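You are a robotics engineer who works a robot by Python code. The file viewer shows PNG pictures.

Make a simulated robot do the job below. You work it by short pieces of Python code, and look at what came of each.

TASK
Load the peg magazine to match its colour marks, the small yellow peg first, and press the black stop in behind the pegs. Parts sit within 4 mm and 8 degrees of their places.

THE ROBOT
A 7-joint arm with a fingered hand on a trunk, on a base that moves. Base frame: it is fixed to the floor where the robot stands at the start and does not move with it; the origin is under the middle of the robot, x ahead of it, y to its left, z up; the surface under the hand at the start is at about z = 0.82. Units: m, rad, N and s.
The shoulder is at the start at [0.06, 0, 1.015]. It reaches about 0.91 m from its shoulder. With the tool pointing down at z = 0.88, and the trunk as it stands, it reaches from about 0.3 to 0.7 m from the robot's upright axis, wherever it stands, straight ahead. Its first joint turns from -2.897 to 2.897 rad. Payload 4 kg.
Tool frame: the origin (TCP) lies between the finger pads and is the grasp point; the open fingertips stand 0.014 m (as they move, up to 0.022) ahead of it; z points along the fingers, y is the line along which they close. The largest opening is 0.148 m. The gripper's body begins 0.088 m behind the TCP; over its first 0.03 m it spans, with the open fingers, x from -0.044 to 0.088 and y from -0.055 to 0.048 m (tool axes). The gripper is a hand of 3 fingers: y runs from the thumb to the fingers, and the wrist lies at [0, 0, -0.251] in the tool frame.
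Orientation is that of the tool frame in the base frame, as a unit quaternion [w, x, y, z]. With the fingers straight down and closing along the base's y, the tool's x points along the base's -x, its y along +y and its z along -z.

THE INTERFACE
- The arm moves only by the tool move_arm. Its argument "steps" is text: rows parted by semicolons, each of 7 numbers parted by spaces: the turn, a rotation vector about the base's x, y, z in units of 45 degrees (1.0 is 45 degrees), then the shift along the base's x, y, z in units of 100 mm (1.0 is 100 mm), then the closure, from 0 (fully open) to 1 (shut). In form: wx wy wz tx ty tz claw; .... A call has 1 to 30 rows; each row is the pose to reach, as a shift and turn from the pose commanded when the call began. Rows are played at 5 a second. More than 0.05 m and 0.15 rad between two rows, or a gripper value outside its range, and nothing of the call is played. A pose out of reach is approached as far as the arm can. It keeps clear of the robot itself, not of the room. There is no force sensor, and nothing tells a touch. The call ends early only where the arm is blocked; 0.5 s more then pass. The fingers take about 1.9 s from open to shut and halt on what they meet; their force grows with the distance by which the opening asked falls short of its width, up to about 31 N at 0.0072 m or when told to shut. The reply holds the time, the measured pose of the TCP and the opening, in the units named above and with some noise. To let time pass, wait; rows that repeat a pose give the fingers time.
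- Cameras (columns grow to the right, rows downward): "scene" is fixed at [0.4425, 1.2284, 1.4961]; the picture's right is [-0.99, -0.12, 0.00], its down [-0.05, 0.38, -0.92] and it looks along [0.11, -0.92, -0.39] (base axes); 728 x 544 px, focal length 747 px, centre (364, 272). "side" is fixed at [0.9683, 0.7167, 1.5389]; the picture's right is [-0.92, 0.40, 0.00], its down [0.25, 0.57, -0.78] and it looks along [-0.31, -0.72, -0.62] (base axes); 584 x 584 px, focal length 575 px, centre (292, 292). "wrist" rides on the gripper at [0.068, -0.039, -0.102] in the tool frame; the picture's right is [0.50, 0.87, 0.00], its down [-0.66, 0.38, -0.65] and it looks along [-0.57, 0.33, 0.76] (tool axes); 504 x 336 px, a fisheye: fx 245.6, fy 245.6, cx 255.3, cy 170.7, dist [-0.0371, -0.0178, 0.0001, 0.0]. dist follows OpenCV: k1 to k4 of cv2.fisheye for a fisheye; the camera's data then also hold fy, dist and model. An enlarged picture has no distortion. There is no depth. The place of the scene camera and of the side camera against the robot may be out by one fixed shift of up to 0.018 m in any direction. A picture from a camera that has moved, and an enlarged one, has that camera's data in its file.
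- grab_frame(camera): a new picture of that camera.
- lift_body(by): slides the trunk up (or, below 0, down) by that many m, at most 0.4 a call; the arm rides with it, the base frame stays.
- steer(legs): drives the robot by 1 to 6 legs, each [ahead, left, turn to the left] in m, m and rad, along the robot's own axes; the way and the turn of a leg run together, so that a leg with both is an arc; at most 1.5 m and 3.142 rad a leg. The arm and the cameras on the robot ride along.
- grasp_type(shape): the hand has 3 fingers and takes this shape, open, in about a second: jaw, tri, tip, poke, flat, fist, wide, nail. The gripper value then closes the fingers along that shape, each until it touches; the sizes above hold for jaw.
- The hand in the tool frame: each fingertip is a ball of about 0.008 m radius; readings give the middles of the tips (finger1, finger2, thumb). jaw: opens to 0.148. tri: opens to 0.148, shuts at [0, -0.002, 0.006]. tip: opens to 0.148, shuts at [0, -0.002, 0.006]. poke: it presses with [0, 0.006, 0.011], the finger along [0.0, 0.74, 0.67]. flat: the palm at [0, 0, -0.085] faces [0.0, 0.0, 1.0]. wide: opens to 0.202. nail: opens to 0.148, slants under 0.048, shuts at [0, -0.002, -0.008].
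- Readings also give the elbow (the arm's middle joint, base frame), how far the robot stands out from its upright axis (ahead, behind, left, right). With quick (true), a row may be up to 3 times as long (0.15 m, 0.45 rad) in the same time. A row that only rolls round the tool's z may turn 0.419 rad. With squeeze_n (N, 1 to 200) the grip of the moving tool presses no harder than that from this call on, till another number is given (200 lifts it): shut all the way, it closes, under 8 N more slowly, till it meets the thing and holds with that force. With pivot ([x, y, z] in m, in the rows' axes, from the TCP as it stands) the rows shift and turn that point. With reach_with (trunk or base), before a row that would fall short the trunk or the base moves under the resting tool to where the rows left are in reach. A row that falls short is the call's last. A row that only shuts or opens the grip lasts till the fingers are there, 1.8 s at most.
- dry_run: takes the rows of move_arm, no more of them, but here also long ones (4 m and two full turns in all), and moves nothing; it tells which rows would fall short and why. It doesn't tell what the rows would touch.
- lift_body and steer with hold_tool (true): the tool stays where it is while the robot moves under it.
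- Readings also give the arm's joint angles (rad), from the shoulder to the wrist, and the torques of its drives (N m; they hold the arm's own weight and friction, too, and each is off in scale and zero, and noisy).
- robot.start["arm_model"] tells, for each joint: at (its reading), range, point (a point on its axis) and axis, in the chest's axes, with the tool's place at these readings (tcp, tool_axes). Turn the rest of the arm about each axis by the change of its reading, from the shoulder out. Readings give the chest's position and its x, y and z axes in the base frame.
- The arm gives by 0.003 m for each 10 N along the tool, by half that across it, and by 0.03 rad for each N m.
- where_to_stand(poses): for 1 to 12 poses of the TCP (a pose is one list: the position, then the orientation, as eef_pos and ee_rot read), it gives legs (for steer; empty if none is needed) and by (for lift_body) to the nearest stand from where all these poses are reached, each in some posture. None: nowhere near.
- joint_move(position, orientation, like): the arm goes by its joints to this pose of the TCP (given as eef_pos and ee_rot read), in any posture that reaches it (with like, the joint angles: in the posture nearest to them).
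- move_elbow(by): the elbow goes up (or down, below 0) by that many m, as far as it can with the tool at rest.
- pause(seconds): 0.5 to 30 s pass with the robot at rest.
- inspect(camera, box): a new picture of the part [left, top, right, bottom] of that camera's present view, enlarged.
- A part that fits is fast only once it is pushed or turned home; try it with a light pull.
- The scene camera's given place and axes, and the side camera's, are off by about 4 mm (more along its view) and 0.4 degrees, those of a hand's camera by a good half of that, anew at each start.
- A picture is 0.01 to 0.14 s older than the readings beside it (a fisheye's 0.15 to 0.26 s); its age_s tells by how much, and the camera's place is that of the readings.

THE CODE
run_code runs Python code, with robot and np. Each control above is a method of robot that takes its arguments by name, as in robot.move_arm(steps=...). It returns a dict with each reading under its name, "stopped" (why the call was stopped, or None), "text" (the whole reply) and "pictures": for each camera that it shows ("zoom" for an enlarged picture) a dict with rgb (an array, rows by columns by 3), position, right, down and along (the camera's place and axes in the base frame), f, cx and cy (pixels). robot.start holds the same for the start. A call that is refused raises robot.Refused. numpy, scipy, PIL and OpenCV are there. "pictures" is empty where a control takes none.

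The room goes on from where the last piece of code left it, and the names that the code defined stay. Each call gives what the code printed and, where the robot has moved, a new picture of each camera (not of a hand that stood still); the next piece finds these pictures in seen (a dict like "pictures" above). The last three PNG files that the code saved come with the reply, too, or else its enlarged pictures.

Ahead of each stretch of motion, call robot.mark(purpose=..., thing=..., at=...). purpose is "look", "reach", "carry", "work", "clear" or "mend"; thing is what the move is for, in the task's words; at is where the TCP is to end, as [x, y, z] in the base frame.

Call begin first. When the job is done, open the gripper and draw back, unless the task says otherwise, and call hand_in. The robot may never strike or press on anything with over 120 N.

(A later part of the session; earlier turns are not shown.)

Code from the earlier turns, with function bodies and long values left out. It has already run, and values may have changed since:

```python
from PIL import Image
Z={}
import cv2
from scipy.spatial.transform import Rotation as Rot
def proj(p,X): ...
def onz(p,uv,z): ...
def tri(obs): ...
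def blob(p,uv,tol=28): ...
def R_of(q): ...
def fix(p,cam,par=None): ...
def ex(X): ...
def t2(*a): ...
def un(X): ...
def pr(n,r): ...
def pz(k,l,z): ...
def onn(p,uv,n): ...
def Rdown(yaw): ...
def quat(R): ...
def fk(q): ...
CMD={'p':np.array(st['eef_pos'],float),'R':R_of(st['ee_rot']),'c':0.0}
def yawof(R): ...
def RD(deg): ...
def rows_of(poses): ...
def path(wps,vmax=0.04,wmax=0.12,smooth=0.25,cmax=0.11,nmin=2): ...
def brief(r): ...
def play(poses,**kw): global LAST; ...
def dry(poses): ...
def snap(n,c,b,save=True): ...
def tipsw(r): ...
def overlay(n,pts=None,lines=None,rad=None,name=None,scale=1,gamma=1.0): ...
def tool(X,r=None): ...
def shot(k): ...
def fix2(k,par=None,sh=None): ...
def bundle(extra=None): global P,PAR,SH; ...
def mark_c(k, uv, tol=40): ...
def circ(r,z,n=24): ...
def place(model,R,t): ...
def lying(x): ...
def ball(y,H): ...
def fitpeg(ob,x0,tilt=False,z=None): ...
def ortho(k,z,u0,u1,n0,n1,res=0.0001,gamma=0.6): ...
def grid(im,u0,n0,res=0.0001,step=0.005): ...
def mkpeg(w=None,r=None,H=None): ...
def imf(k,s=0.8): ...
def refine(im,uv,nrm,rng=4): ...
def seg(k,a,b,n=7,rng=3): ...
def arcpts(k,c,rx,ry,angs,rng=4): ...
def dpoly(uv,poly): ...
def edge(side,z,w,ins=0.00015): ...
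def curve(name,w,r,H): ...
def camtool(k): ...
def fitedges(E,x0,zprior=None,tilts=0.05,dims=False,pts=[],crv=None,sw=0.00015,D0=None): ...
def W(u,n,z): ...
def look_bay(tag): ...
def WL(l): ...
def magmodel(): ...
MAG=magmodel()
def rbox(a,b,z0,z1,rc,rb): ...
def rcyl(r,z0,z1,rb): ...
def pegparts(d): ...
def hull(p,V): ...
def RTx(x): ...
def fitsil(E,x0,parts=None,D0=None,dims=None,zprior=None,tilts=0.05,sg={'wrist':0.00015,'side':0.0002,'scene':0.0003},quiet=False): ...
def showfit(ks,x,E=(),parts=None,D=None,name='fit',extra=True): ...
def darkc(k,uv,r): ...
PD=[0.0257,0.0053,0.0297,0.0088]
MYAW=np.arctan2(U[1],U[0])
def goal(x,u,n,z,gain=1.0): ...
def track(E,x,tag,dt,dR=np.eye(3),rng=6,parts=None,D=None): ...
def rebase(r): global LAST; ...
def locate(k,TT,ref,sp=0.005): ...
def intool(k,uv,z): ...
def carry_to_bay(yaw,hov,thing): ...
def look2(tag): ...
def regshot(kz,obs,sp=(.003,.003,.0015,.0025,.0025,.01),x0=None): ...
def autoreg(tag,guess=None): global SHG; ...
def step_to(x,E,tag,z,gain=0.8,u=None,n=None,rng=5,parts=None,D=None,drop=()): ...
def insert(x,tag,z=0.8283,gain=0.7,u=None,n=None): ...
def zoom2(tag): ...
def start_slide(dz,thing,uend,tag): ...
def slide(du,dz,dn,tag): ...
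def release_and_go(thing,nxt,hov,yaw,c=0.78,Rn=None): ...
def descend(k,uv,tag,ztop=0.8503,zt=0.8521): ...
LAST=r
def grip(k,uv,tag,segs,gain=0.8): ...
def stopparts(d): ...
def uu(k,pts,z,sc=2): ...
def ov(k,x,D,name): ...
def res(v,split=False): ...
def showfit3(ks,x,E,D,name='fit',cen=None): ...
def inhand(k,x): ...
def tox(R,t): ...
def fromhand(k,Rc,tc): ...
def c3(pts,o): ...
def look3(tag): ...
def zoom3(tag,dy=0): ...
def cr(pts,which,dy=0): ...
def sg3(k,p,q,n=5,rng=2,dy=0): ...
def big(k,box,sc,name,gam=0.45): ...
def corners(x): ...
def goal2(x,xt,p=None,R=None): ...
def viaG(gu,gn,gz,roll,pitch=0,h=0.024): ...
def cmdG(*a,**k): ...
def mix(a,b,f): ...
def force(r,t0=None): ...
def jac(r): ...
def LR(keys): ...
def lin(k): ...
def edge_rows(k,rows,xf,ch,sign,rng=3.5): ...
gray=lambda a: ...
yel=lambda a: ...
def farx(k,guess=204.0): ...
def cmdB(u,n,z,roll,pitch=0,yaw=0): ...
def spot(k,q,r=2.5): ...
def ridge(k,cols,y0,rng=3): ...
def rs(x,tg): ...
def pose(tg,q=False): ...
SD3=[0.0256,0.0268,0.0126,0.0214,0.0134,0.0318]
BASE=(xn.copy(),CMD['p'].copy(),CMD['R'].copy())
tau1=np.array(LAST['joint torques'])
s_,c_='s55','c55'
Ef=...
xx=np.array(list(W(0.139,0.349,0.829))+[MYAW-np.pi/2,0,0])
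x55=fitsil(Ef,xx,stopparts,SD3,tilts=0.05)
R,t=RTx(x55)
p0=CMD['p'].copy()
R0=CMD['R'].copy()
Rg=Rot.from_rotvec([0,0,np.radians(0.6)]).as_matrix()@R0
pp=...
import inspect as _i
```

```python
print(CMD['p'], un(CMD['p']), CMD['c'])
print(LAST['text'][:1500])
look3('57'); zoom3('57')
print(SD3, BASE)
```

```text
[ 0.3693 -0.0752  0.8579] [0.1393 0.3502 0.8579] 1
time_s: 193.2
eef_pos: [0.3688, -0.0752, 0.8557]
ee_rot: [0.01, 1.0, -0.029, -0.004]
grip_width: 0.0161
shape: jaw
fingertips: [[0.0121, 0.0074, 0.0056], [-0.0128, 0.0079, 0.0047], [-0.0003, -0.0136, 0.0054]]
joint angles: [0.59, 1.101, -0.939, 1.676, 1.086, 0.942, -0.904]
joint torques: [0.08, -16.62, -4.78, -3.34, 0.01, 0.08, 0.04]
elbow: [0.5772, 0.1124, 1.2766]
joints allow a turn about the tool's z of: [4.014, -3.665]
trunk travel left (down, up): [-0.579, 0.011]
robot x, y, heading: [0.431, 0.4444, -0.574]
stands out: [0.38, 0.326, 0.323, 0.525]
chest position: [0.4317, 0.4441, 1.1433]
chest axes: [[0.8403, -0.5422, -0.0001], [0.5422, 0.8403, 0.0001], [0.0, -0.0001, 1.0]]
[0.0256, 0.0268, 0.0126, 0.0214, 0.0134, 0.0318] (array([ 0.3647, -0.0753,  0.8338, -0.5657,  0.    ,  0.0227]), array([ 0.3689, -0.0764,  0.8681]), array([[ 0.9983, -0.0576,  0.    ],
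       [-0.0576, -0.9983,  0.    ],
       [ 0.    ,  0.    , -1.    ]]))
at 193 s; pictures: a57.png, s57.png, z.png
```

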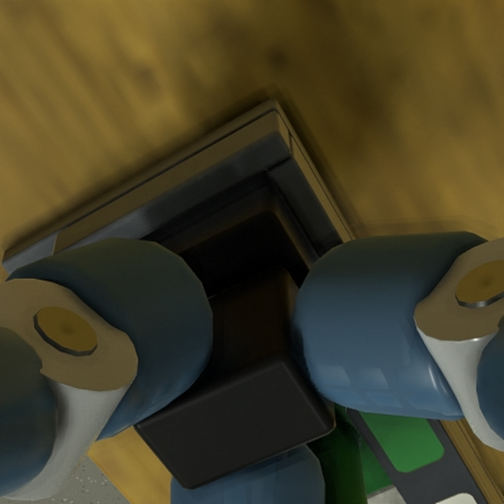

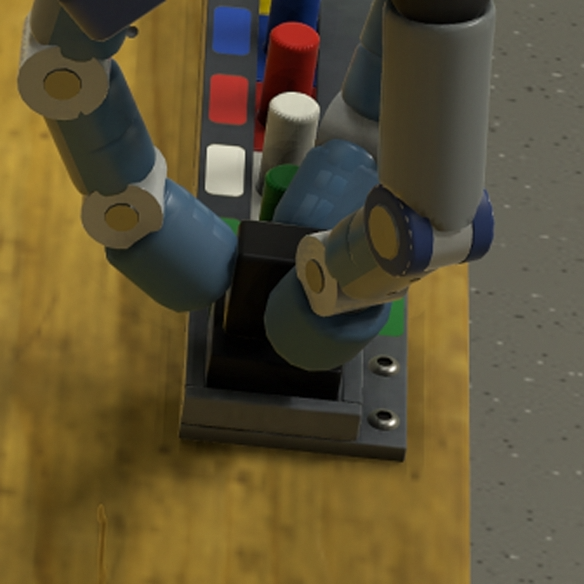

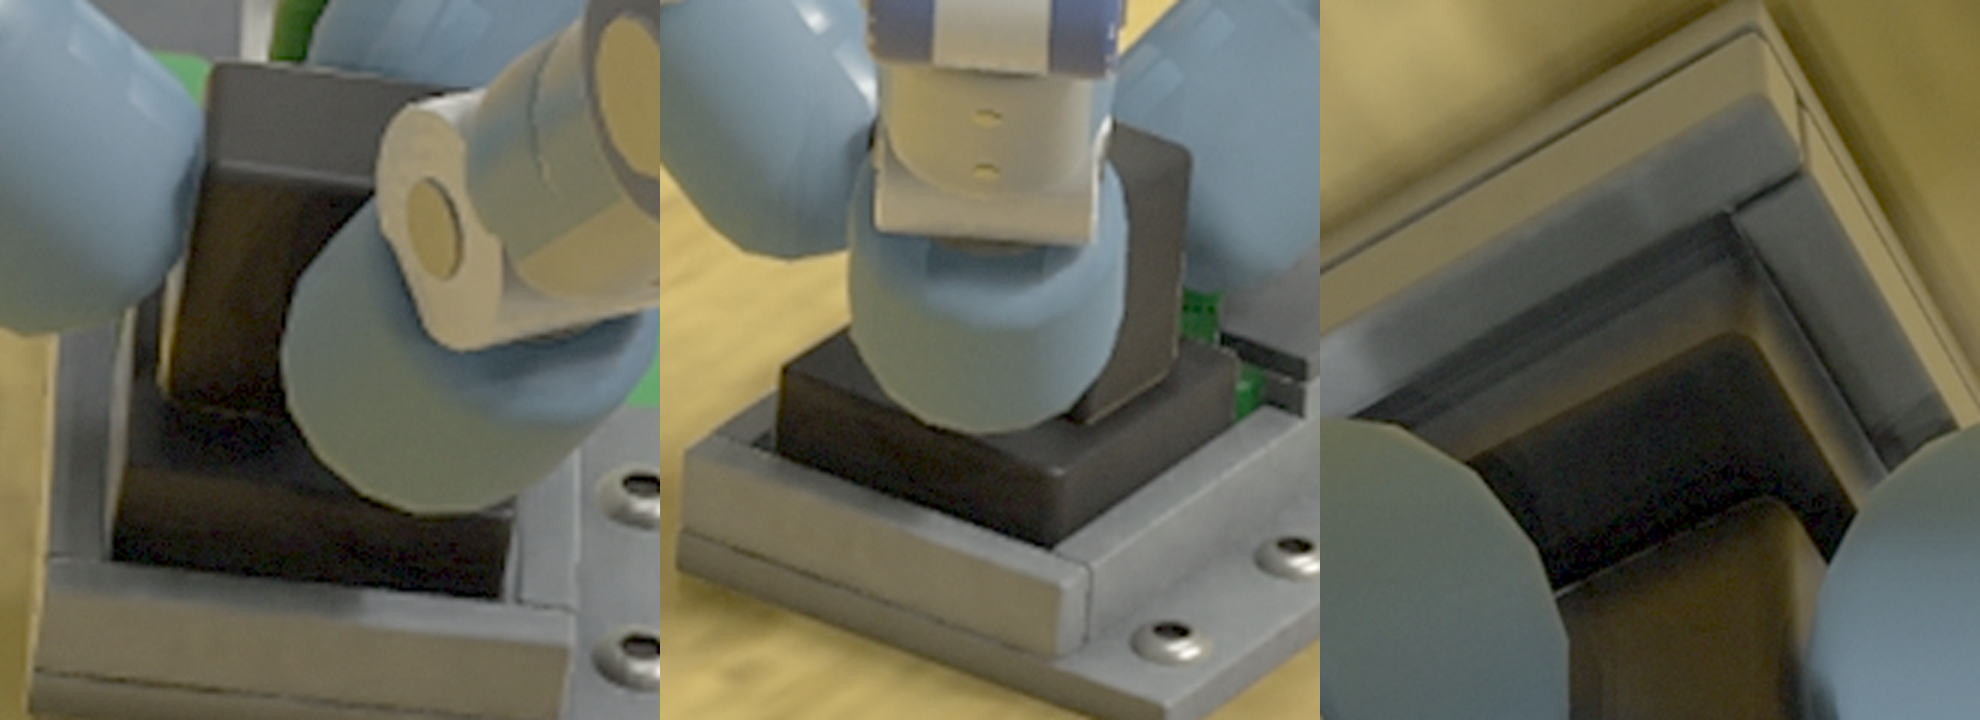

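```python
E57=[('c57','b',sg3('c57',(779,380),(778,440))),('c57','b',sg3('c57',(1236,368),(1235,410))),('c57','b',sg3('c57',(792,360),(840,330))),
('c57','s',sg3('c57',(1191,170),(1186,270))),('c57','s',sg3('c57',(1125,127),(1175,146))),
('s57','s',sg3('s57',(225,63),(300,67))),('s57','b',sg3('s57',(126,430),(115,520))),('s57','b',sg3('s57',(512,525),(504,585))),
('a57','b',sg3('a57',(1500,447),(1710,340))),('a57','b',sg3('a57',(1765,360),(1840,490)))]
x0=np.array(list(W(0.1378,0.3473,0.8245))+[MYAW-np.pi/2,0,0])
x57=fitsil(E57,x0,stopparts,SD3,tilts=0.05)
showfit3(['s57','c57','a57'],x57,E57,SD3)
print(PD); print({k:np.round(un(np.asarray(v)[0]),4) for k,v in MAG.items()})
force(LAST,tau1)
r=robot.grab_frame(camera='side'); Image.fromarray(np.asarray(r['pictures']['side']['rgb'])).save('side.png')
snap('w57','side',[350,170,470,310])
```

```text
un mm [134.2742 347.0757 829.5717] yaw-mag -88.69 tilt about u,n [ -3.5087 -17.9743] dims [] rms 3.09
  res [('c57', 'b', -1.28, 0.22), ('c57', 'b', 0.51, 0.55), ('c57', 'b', 0.52, 0.48), ('c57', 's', -0.97, 0.47), ('c57', 's', 0.57, 0.61), ('s57', 's', -0.07, 0.46), ('s57', 'b', -0.08, 0.2), ('s57', 'b', 0.75, 0.24), ('a57', 'b', 0.13, 0.13), ('a57', 'b', 0.6, 0.11)]
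[0.0257, 0.0053, 0.0297, 0.0088]
{'in_near': array([0.1212, 0.334 , 0.831 ]), 'in_far': array([0.1212, 0.3608, 0.831 ]), 'in_end': array([0.1525, 0.334 , 0.831 ]), 'out_near': array([0.1212, 0.3303, 0.831 ]), 'out_far': array([0.1212, 0.3645, 0.831 ]), 'out_end': array([0.1563, 0.3303, 0.831 ]), 'fl_edge': array([0.06  , 0.3207, 0.8243]), 'fl_end': array([0.1563, 0.3207, 0.8243]), 'fl_wall': array([0.06  , 0.3303, 0.8243]), 'lip_near': array([0.06  , 0.3303, 0.8366]), 'lip_far': array([0.06  , 0.3645, 0.8366])}
force on tool u,n,z [1.5 0.3 1.3] fk [0.1387 0.3515 0.8556]
at 193 s; pictures: fit.png, side.png, w57.png
```

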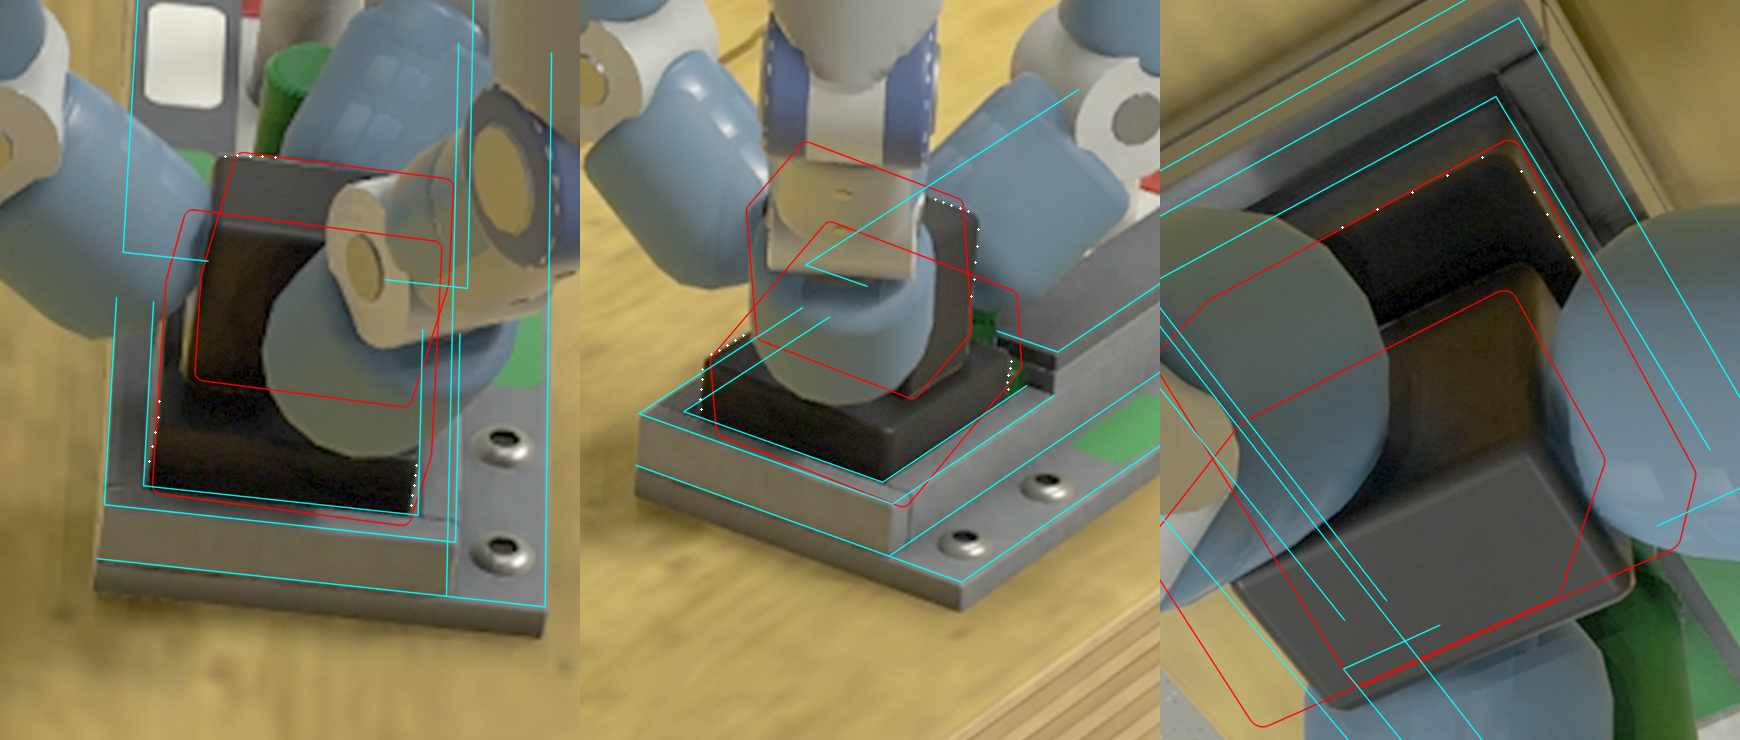

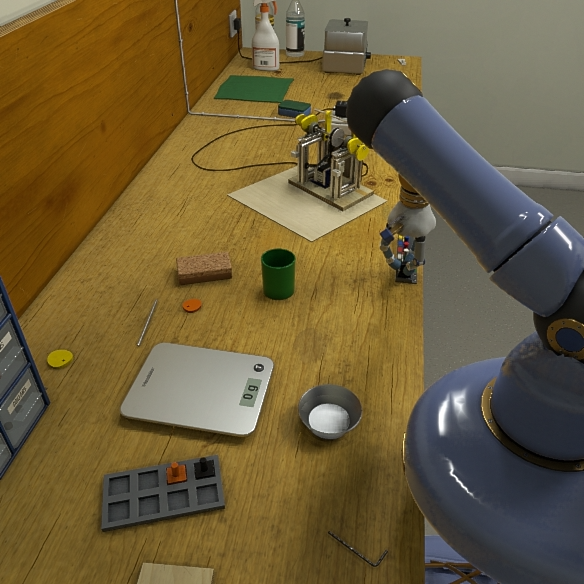

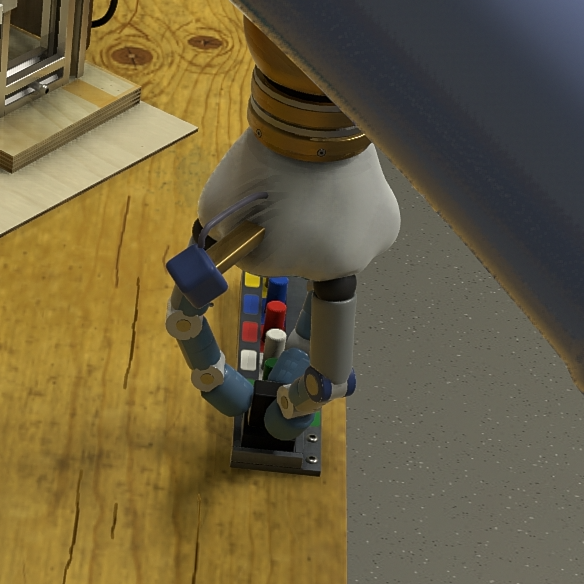

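```python
E57b=[e for e in E57 if e[0]!='a57']
x57=fitsil(E57b,x0,stopparts,SD3,tilts=0.02)
showfit3(['s57','c57'],x57,E57b,SD3)
snap('t57','side',[150,440,235,525])
snap('t57b','side',[185,450,225,490])
print(sorted(Z.keys()))
```

```text
un mm [137.9622 346.8876 824.8423] yaw-mag -92.62 tilt about u,n [0.0043 1.0716] dims [] rms 0.67
  res [('c57', 'b', 0.1, 0.07), ('c57', 'b', 0.34, 0.1), ('c57', 'b', 0.12, 0.07), ('c57', 's', -0.1, 0.07), ('c57', 's', 0.04, 0.01), ('s57', 's', -0.07, 0.2), ('s57', 'b', 0.07, 0.08), ('s57', 'b', 0.06, 0.04)]
['W1', 'W2', 'W3', 'W4', 'a1', 'a10', 'a11', 'a12', 'a13', 'a14', 'a15', 'a16', 'a17', 'a18', 'a19', 'a2', 'a20', 'a21', 'a22', 'a23', 'a24', 'a25', 'a26', 'a27', 'a28', 'a29', 'a3', 'a30', 'a31', 'a32', 'a33', 'a34', 'a35', 'a36', 'a37', 'a38', 'a39', 'a4', 'a40', 'a41', 'a42', 'a43', 'a44', 'a45', 'a46', 'a47', 'a48', 'a49', 'a5', 'a50', 'a51', 'a52', 'a53', 'a54', 'a55', 'a56', 'a57', 'a6', 'a7', 'a8', 'a9', 'b28', 'base', 'bases', 'basew', 'c1', 'c2', 'c29', 'c3', 'c30', 'c31', 'c32', 'c33', 'c34', 'c35', 'c36', 'c37', 'c38', 'c39', 'c4', 'c40', 'c41', 'c42', 'c43', 'c44', 'c45', 'c46', 'c47', 'c48', 'c49', 'c5', 'c50', 'c51', 'c52', 'c53', 'c54', 'c55', 'c56', 'c57', 'cab_c', 'cab_s', 'ch', 'ch2', 'd33', 'd44', 'h1', 'h10', 'h11', 'h12', 'h13', 'h14', 'h15', 'h16', 'h17', 'h18', 'h19', 'h2', 'h20', 'h21', 'h22', 'h23', 'h24', 'h25', 'h26', 'h3', 'h4', 'h5', 'h6', 'h7', 'h8', 'h9', 'hc_s', 'k1', 'k2', 'k3', 'kc1', 'kc2', 'kc3', 'ks1', 'ks2', 'ks3', 'm1', 'm11', 'm12', 'm16', 'm17', 'm2', 'm22', 'm23', 'm27', 'm28', 'm29', 'm3', 'm30', 'm31', 'm32', 'm33', 'm34', 'm44', 'm6', 'm7', 'mach', 'mach2', 'mag', 'mag2', 'magw', 'ms', 's1', 's10', 's11', 's12', 's13', 's14', 's15', 's16', 's17', 's18', 's19', 's2', 's20', 's21', 's22',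 's23', 's24', 's25', 's26', 's27', 's28', 's29', 's3', 's30', 's31', 's32', 's33', 's34', 's35', 's36', 's37', 's38', 's39', 's4', 's40', 's41', 's42', 's43', 's44', 's45', 's46', 's47', 's48', 's49', 's5', 's50', 's51', 's52', 's53', 's54', 's55', 's56', 's57', 's6', 's7', 's8', 's9', 's_scene', 's_side', 's_wrist', 'sc', 'sd', 'shelf', 'st1', 'st2', 'stop', 'stop2', 'stw', 't1', 't10', 't11', 't12', 't13', 't14', 't15', 't2', 't3', 't4', 't5', 't57', 't57b', 't6', 't7', 't8', 't9', 'tc1', 'tc12', 'tc15', 'tc2', 'tc3', 'tc7', 'tc8', 'tc9', 'tin', 'tray', 'tray2', 'tray2z', 'trayz', 'ts1', 'under', 'w1', 'w10z', 'w11z', 'w12z', 'w13z', 'w14z', 'w15z', 'w16z', 'w1z', 'w2z', 'w3z', 'w4', 'w4z', 'w57', 'w5z', 'w6z', 'w7z', 'w8z', 'w9', 'w9z', 'wunder', 'yel', 'yel2', 'yelw']
at 193 s; pictures: fit.png, t57.png, t57b.png
```

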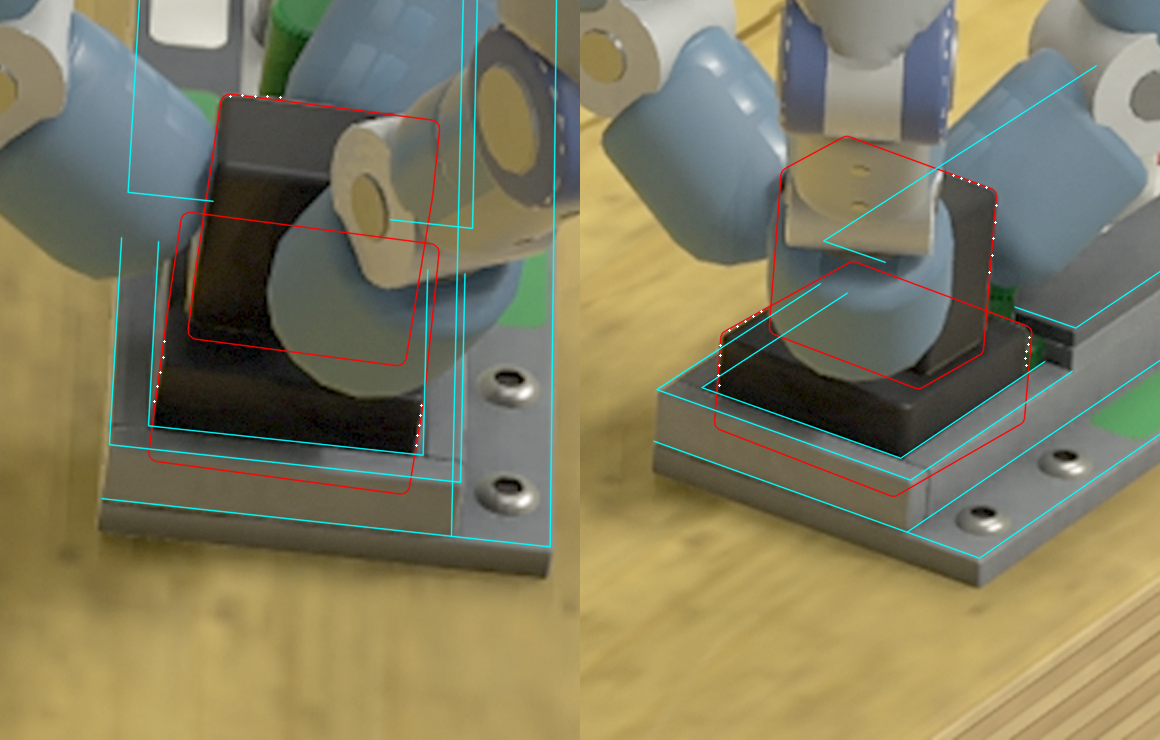

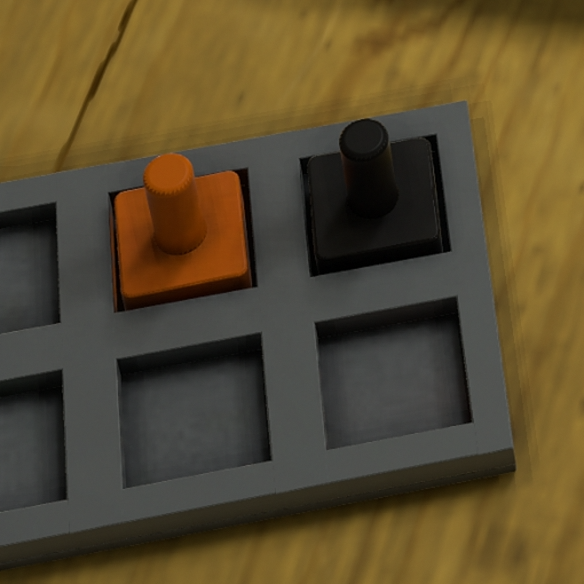

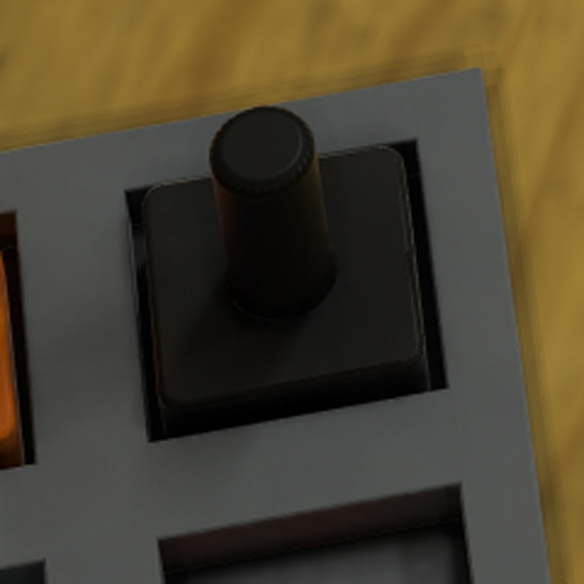

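```python
import re
g=dict(globals())
for k in sorted(g):
    v=g[k]
    if re.match(r'^x\w*\d+\w*$',k) and isinstance(v,np.ndarray) and v.ndim==1 and len(v)>=6:
        R,t=RTx(v)
        print(k,np.round(un(t)*1000,2),'yaw %.2f'%np.degrees(v[3]-MYAW),'roll,pitch',np.round(np.degrees(v[4:6]),2),np.round(v[6:]*1000,2))
print([k for k in g if callable(g[k]) and not k.startswith('_')])
```

```text
x0 [137.8 347.3 824.5] yaw -90.00 roll,pitch [0. 0.] []
x11 [135.66 348.27 840.54] yaw -1.89 roll,pitch [-0.24 -0.2 ] []
x12 [137.53 347.97 832.76] yaw 0.24 roll,pitch [-0.11  1.29] []
x16 [135.11 349.5  839.49] yaw 1.86 roll,pitch [1.12 0.68] []
x17 [137.24 346.51 833.59] yaw -0.36 roll,pitch [ 1.26 -0.52] []
x17b [137.24 346.21 833.59] yaw -0.36 roll,pitch [ 1.26 -0.52] []
x2 [727.86 808.5  820.86] yaw -6.59 roll,pitch [0. 0.] [25.57 26.59 12.99 21.42 13.37 32.46]
x22 [135.62 347.1  840.85] yaw -0.38 roll,pitch [-1.08 -1.2 ] []
x23 [138.43 347.84 832.55] yaw -0.69 roll,pitch [0.53 2.55] []
x3 [138.3  347.38 828.09] yaw 0.73 roll,pitch [0.55 1.83] []
x31 [137.87 347.88 829.11] yaw 0.24 roll,pitch [-0.28  0.52] []
x33 [137.85 347.76 827.72] yaw 0.36 roll,pitch [-6.19  0.61] []
x34 [138.33 347.5  830.72] yaw -1.55 roll,pitch [-0.8   1.73] []
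x44 [138.95 344.92 831.17] yaw 2.53 roll,pitch [1.49 3.44] []
x54 [136.75 346.39 833.76] yaw -89.08 roll,pitch [-0.14  1.53] []
x55 [139.19 348.29 828.38] yaw -90.87 roll,pitch [-0.85  2.99] []
x57 [137.96 346.89 824.84] yaw -92.62 roll,pitch [0.   1.07] []
x6 [136.44 345.41 842.66] yaw 1.10 roll,pitch [ 1.45 -0.25] []
x7 [138.55 347.96 833.97] yaw -0.35 roll,pitch [-0.02  2.76] []
xp32 [137.9  346.71 829.22] yaw -0.42 roll,pitch [-0.29  0.38] []
xp33 [137.84 346.6  825.68] yaw 0.01 roll,pitch [-0.19  0.25] []
xp34 [138.03 347.44 829.95] yaw -0.15 roll,pitch [-0.21  0.46] []
['show', 'Rot', 'least_squares', 'ray', 'proj', 'onz', 'tri', 'blob', 'R_of', 'fix', 'bundle', 'ex', 'F', 't2', 'un', 'pr', 'pz', 'onn', 'Rdown', 'quat', 'fk', 'Slerp', 'yawof', 'RD', 'rows_of', 'path', 'brief', 'play', 'dry', 'snap', 'tipsw', 'overlay', 'tool', 'shot', 'fix2', 'mark_c', 'circ', 'place', 'lying', 'res', 'ball', 'fitpeg', 'ortho', 'grid', 'map_coordinates', 'gaussian_filter', 'mkpeg', 'imf', 'refine', 'seg', 'arcpts', 'dpoly', 'edge', 'curve', 'fitedges', 'camtool', 'W', 'look_bay', 'WL', 'magmodel', 'rbox', 'rcyl', 'pegparts', 'hull', 'RTx', 'fitsil', 'showfit', 'regshot', 'darkc', 'goal', 'track', 'autoreg', 'rebase', 'locate', 'intool', 'carry_to_bay', 'look2', 'step_to', 'insert', 'zoom2', 'start_slide', 'slide', 'release_and_go', 'descend', 'grip', 'f', 'stopparts', 'uu', 'ov', 'showfit3', 'inhand', 'tox', 'fromhand', 'c3', 'look3', 'zoom3', 'cr', 'sg3', 'big', 'corners', 'goal2', 'viaG', 'cmdG', 'mix', 'jac', 'force', 'LR', 'lin', 'edge_rows', 'gray', 'yel', 'farx', 'cmdB', 'minimize', 'spot', 'ridge', 'rs', 'pose']
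at 193 s; pictures: none, as the robot has not moved
```

```python
def crop(k,box,g=0.5,s=1):
    a=np.asarray(Z[k]['rgb'])[box[1]:box[3],box[0]:box[2]]
    im=cv2.resize((255*(a/255.)**g).astype(np.uint8),None,fx=s,fy=s,interpolation=cv2.INTER_CUBIC).copy()
    cv2.putText(im,k,(4,18),0,0.6,(255,0,0),2);return im
def sheet(tags,name):
    rows=[np.hstack([crop(w+str(t),b) for t in tags]) for w,b in (('s',(150,150,420,460)),('c',(120,160,390,470)),('a',(110,80,380,390)))]
    Image.fromarray(np.vstack(rows)).save(name)
sheet(range(31,38),'A.png');sheet(range(38,45),'B.png');sheet(range(45,53),'C.png')
```

```text
at 193 s; pictures: A.png, B.png
```

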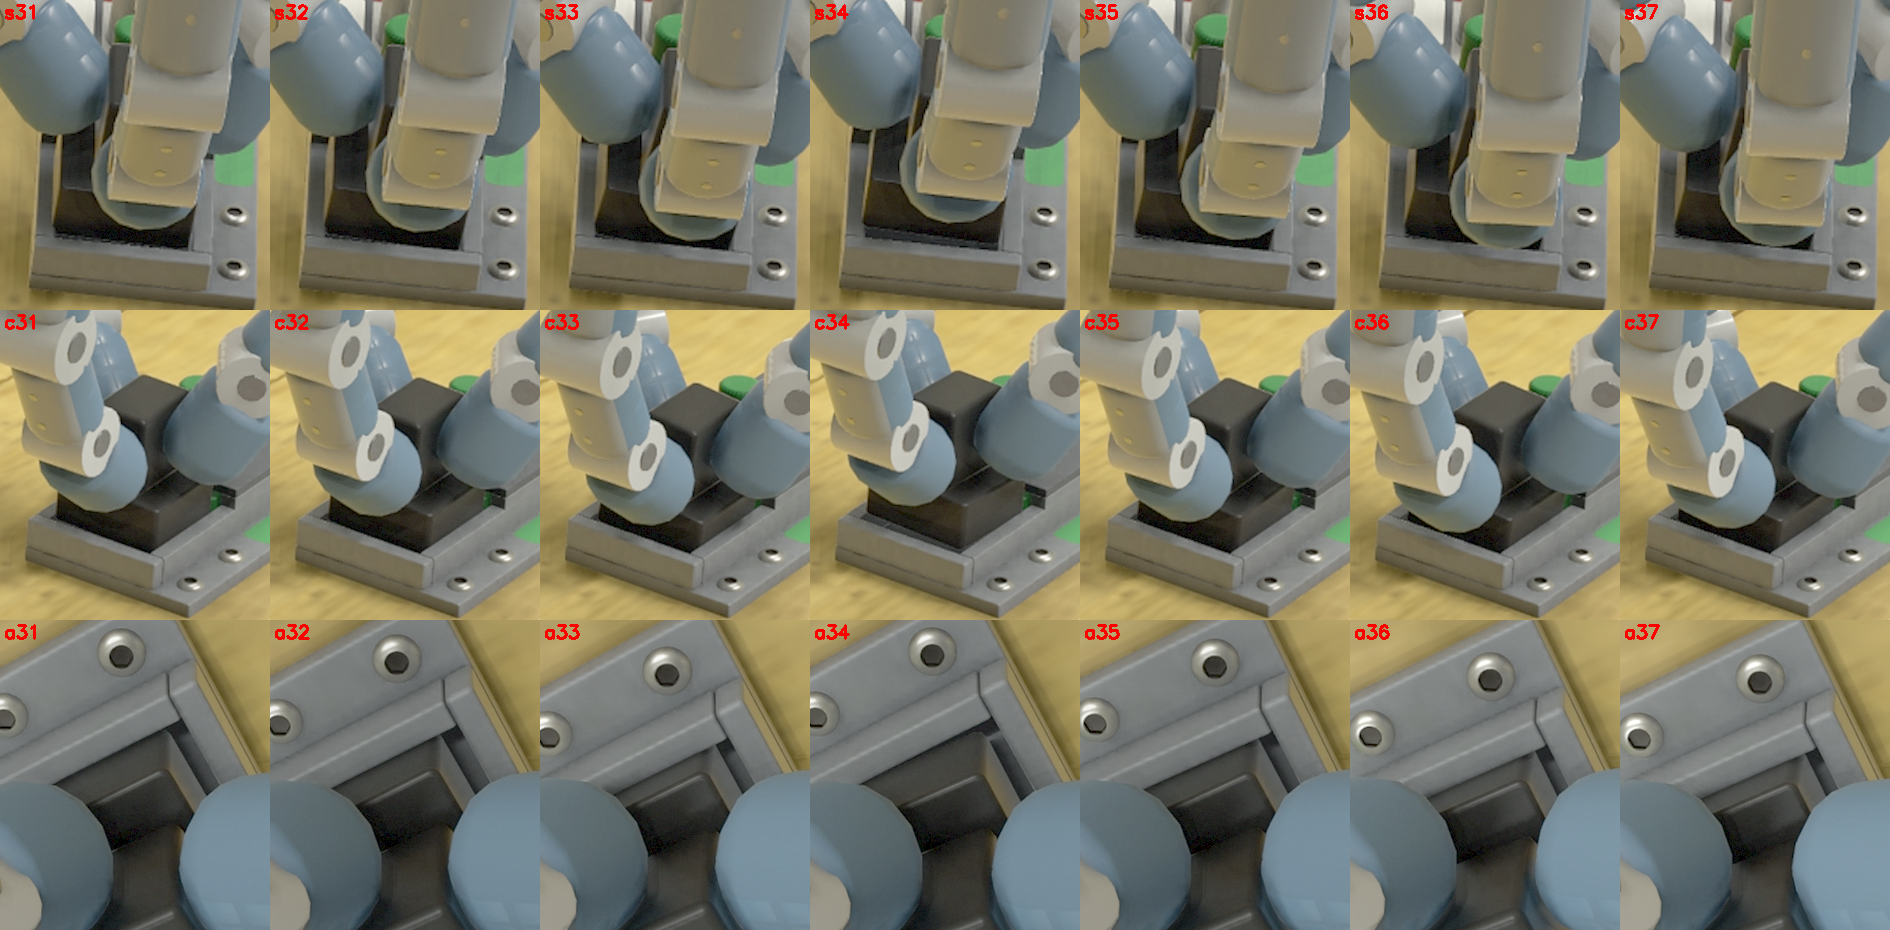

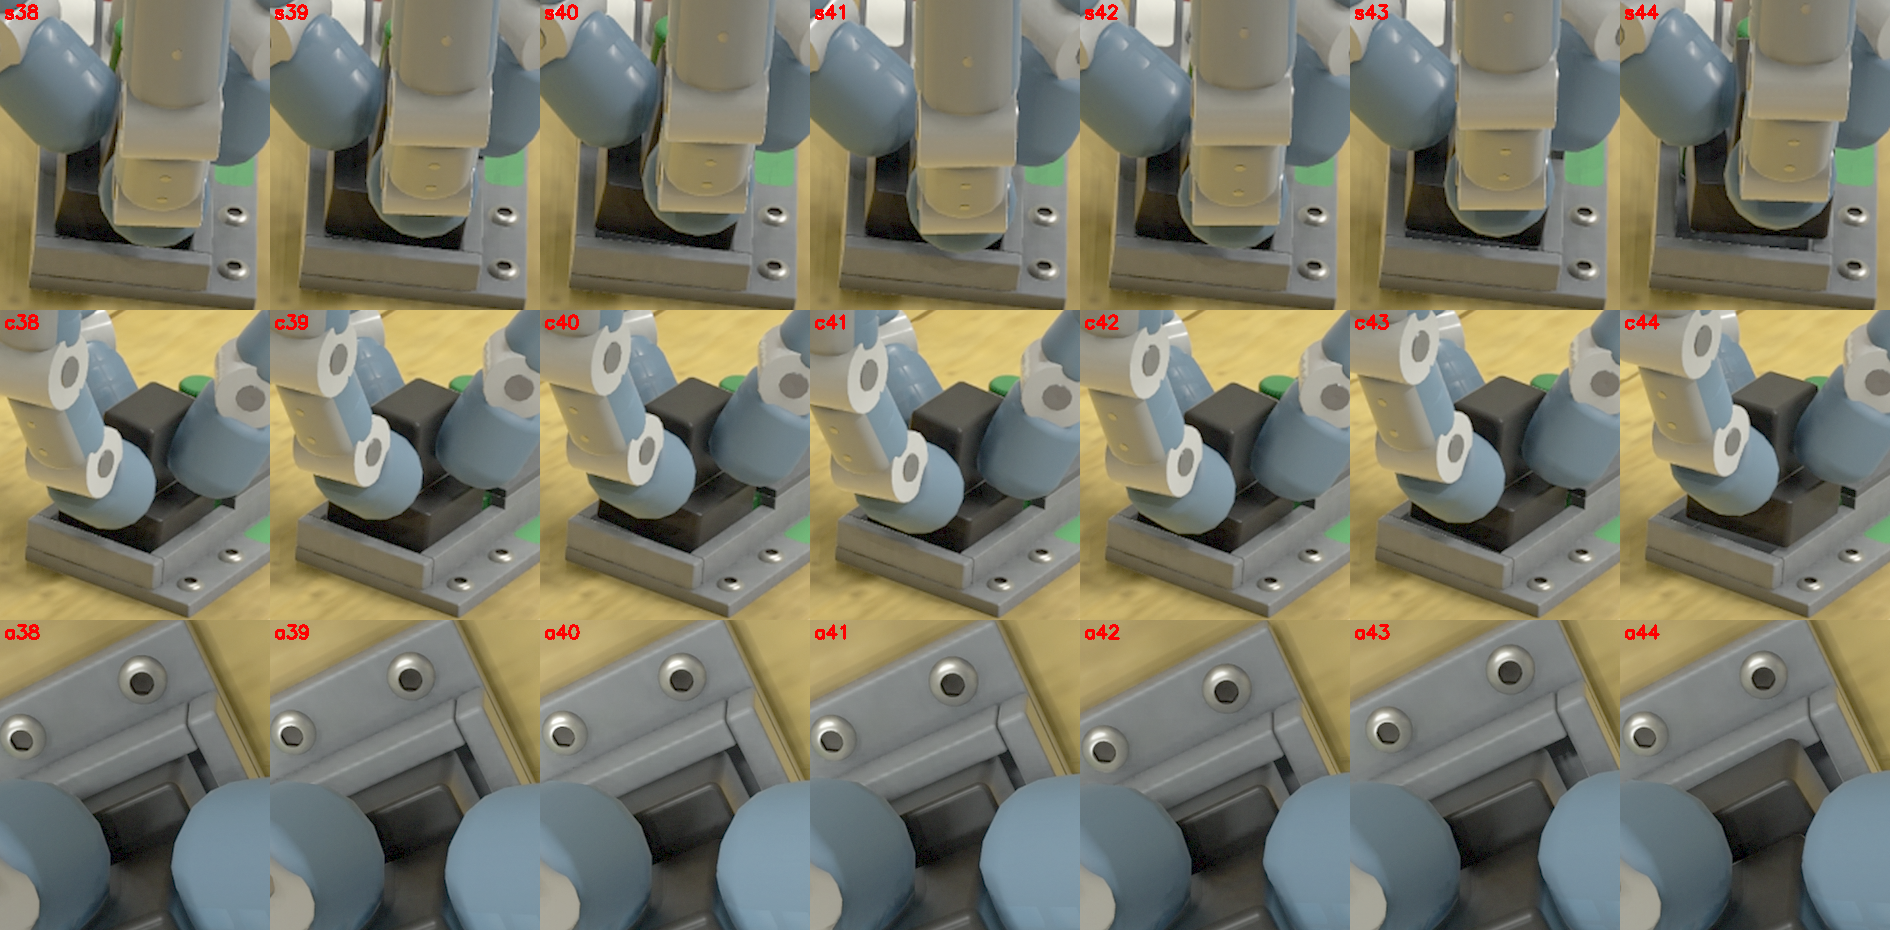

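```python
sheet(range(45,52),'C2.png');sheet(range(51,58),'D2.png')
```

```text
at 193 s; pictures: C2.png, D2.png
```

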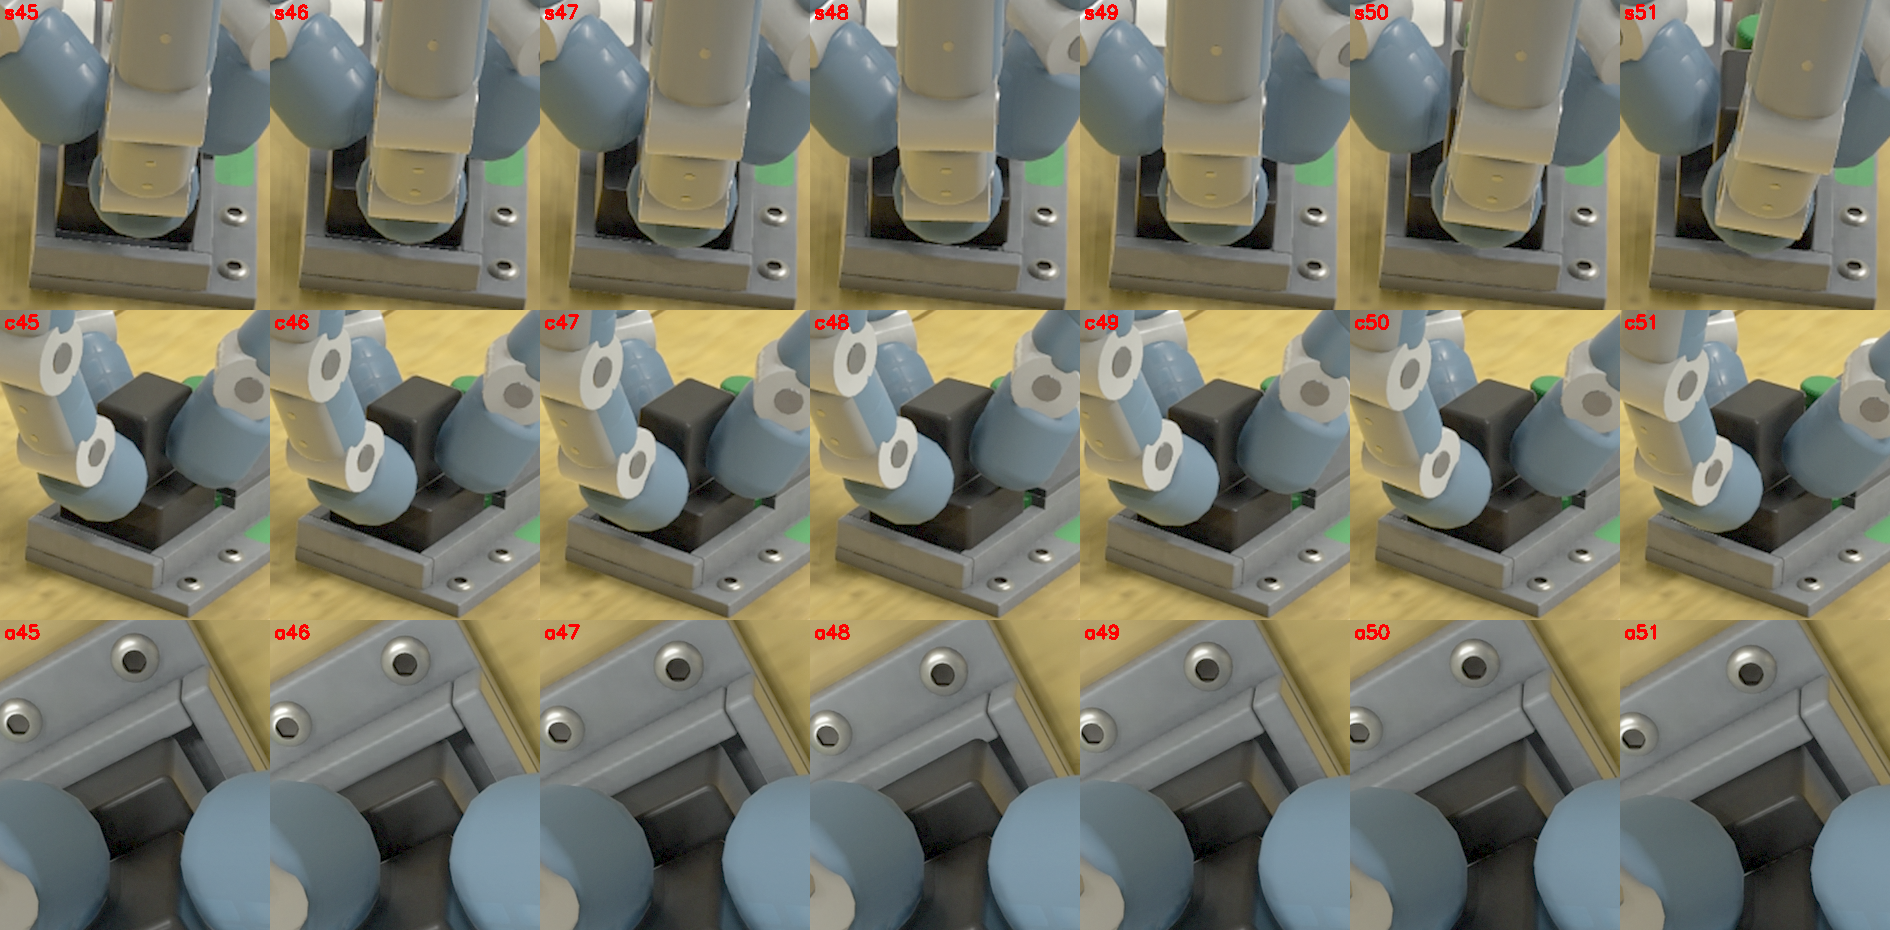

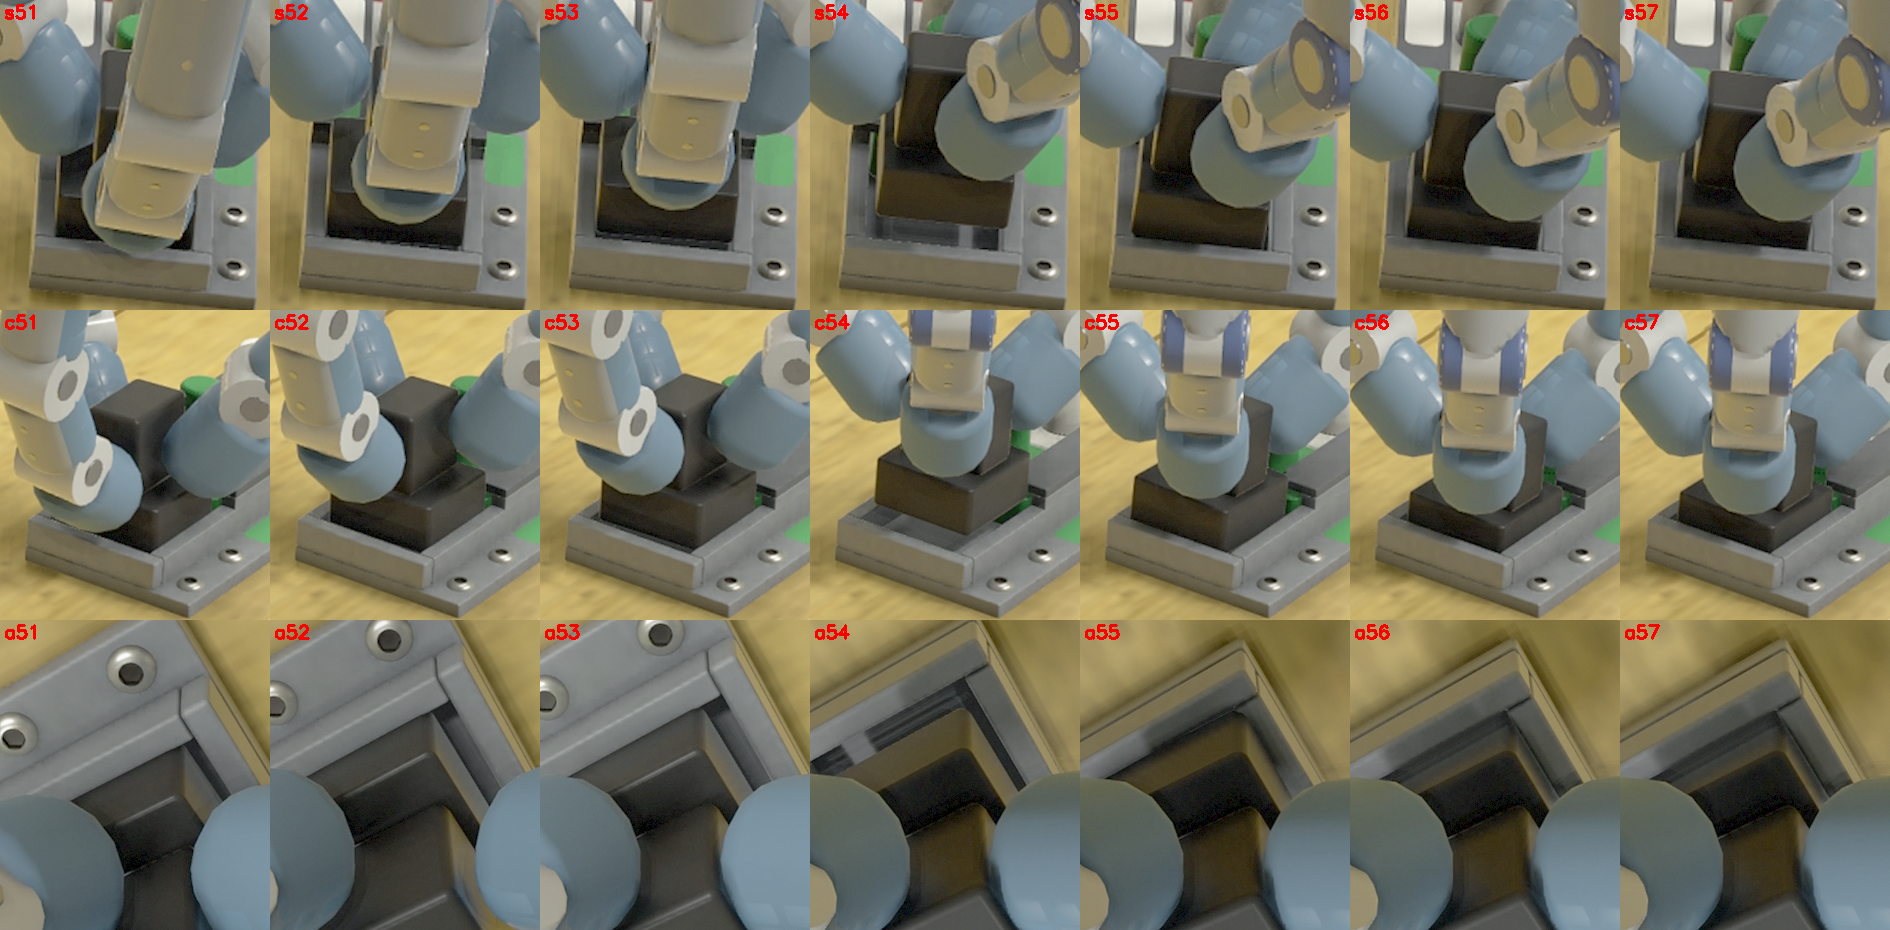

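```python
print([np.round(un(t),4) for t in tipsw(LAST)])
p0=CMD['p'].copy();R0=CMD['R'].copy()
robot.mark(purpose='work',thing='black stop',at=[float(v) for v in p0+[0,0,-0.002]])
r=play([(p0+[0,0,-d],R0,1) for d in (0,0,0.002,0.004,0.006,0.008,0.008,0.008)],squeeze_n=20)
force(LAST,tau1);print([np.round(un(t),4) for t in tipsw(LAST)])
look3('58');zoom3('58')
```

```text
[array([0.1386, 0.3639, 0.8502]), array([0.1258, 0.3426, 0.8513]), array([0.1506, 0.3427, 0.85  ])]
t 194.9 stopped None pos [ 0.3704 -0.075   0.854 ] un [0.1401 0.351  0.854 ] err mm [1.1112 0.2462 4.1406] yaw -93.32 z [-0.0086 -0.0217 -0.9997] w 0.0163
 tips [[0.0111, 0.0051, 0.004], [-0.0115, 0.0065, 0.0045], [-0.0002, -0.0134, 0.0053]] 
 q [0.592, 1.107, -0.932, 1.676, 1.091, 0.935, -0.904] tau [2.18, -10.32, -3.21, -1.16, -0.36, -0.9, 0.0] chest [0.4315, 0.4469, 1.1432] robot [0.4311, 0.4444, -0.574]
force on tool u,n,z [ 5.   3.6 16. ] fk [0.1413 0.3503 0.8519]
[array([0.1412, 0.3632, 0.85  ]), array([0.1287, 0.3443, 0.8497]), array([0.1515, 0.3441, 0.8484])]
at 195 s; pictures: scene, wrist, side, a58.png, s58.png, z.png
```

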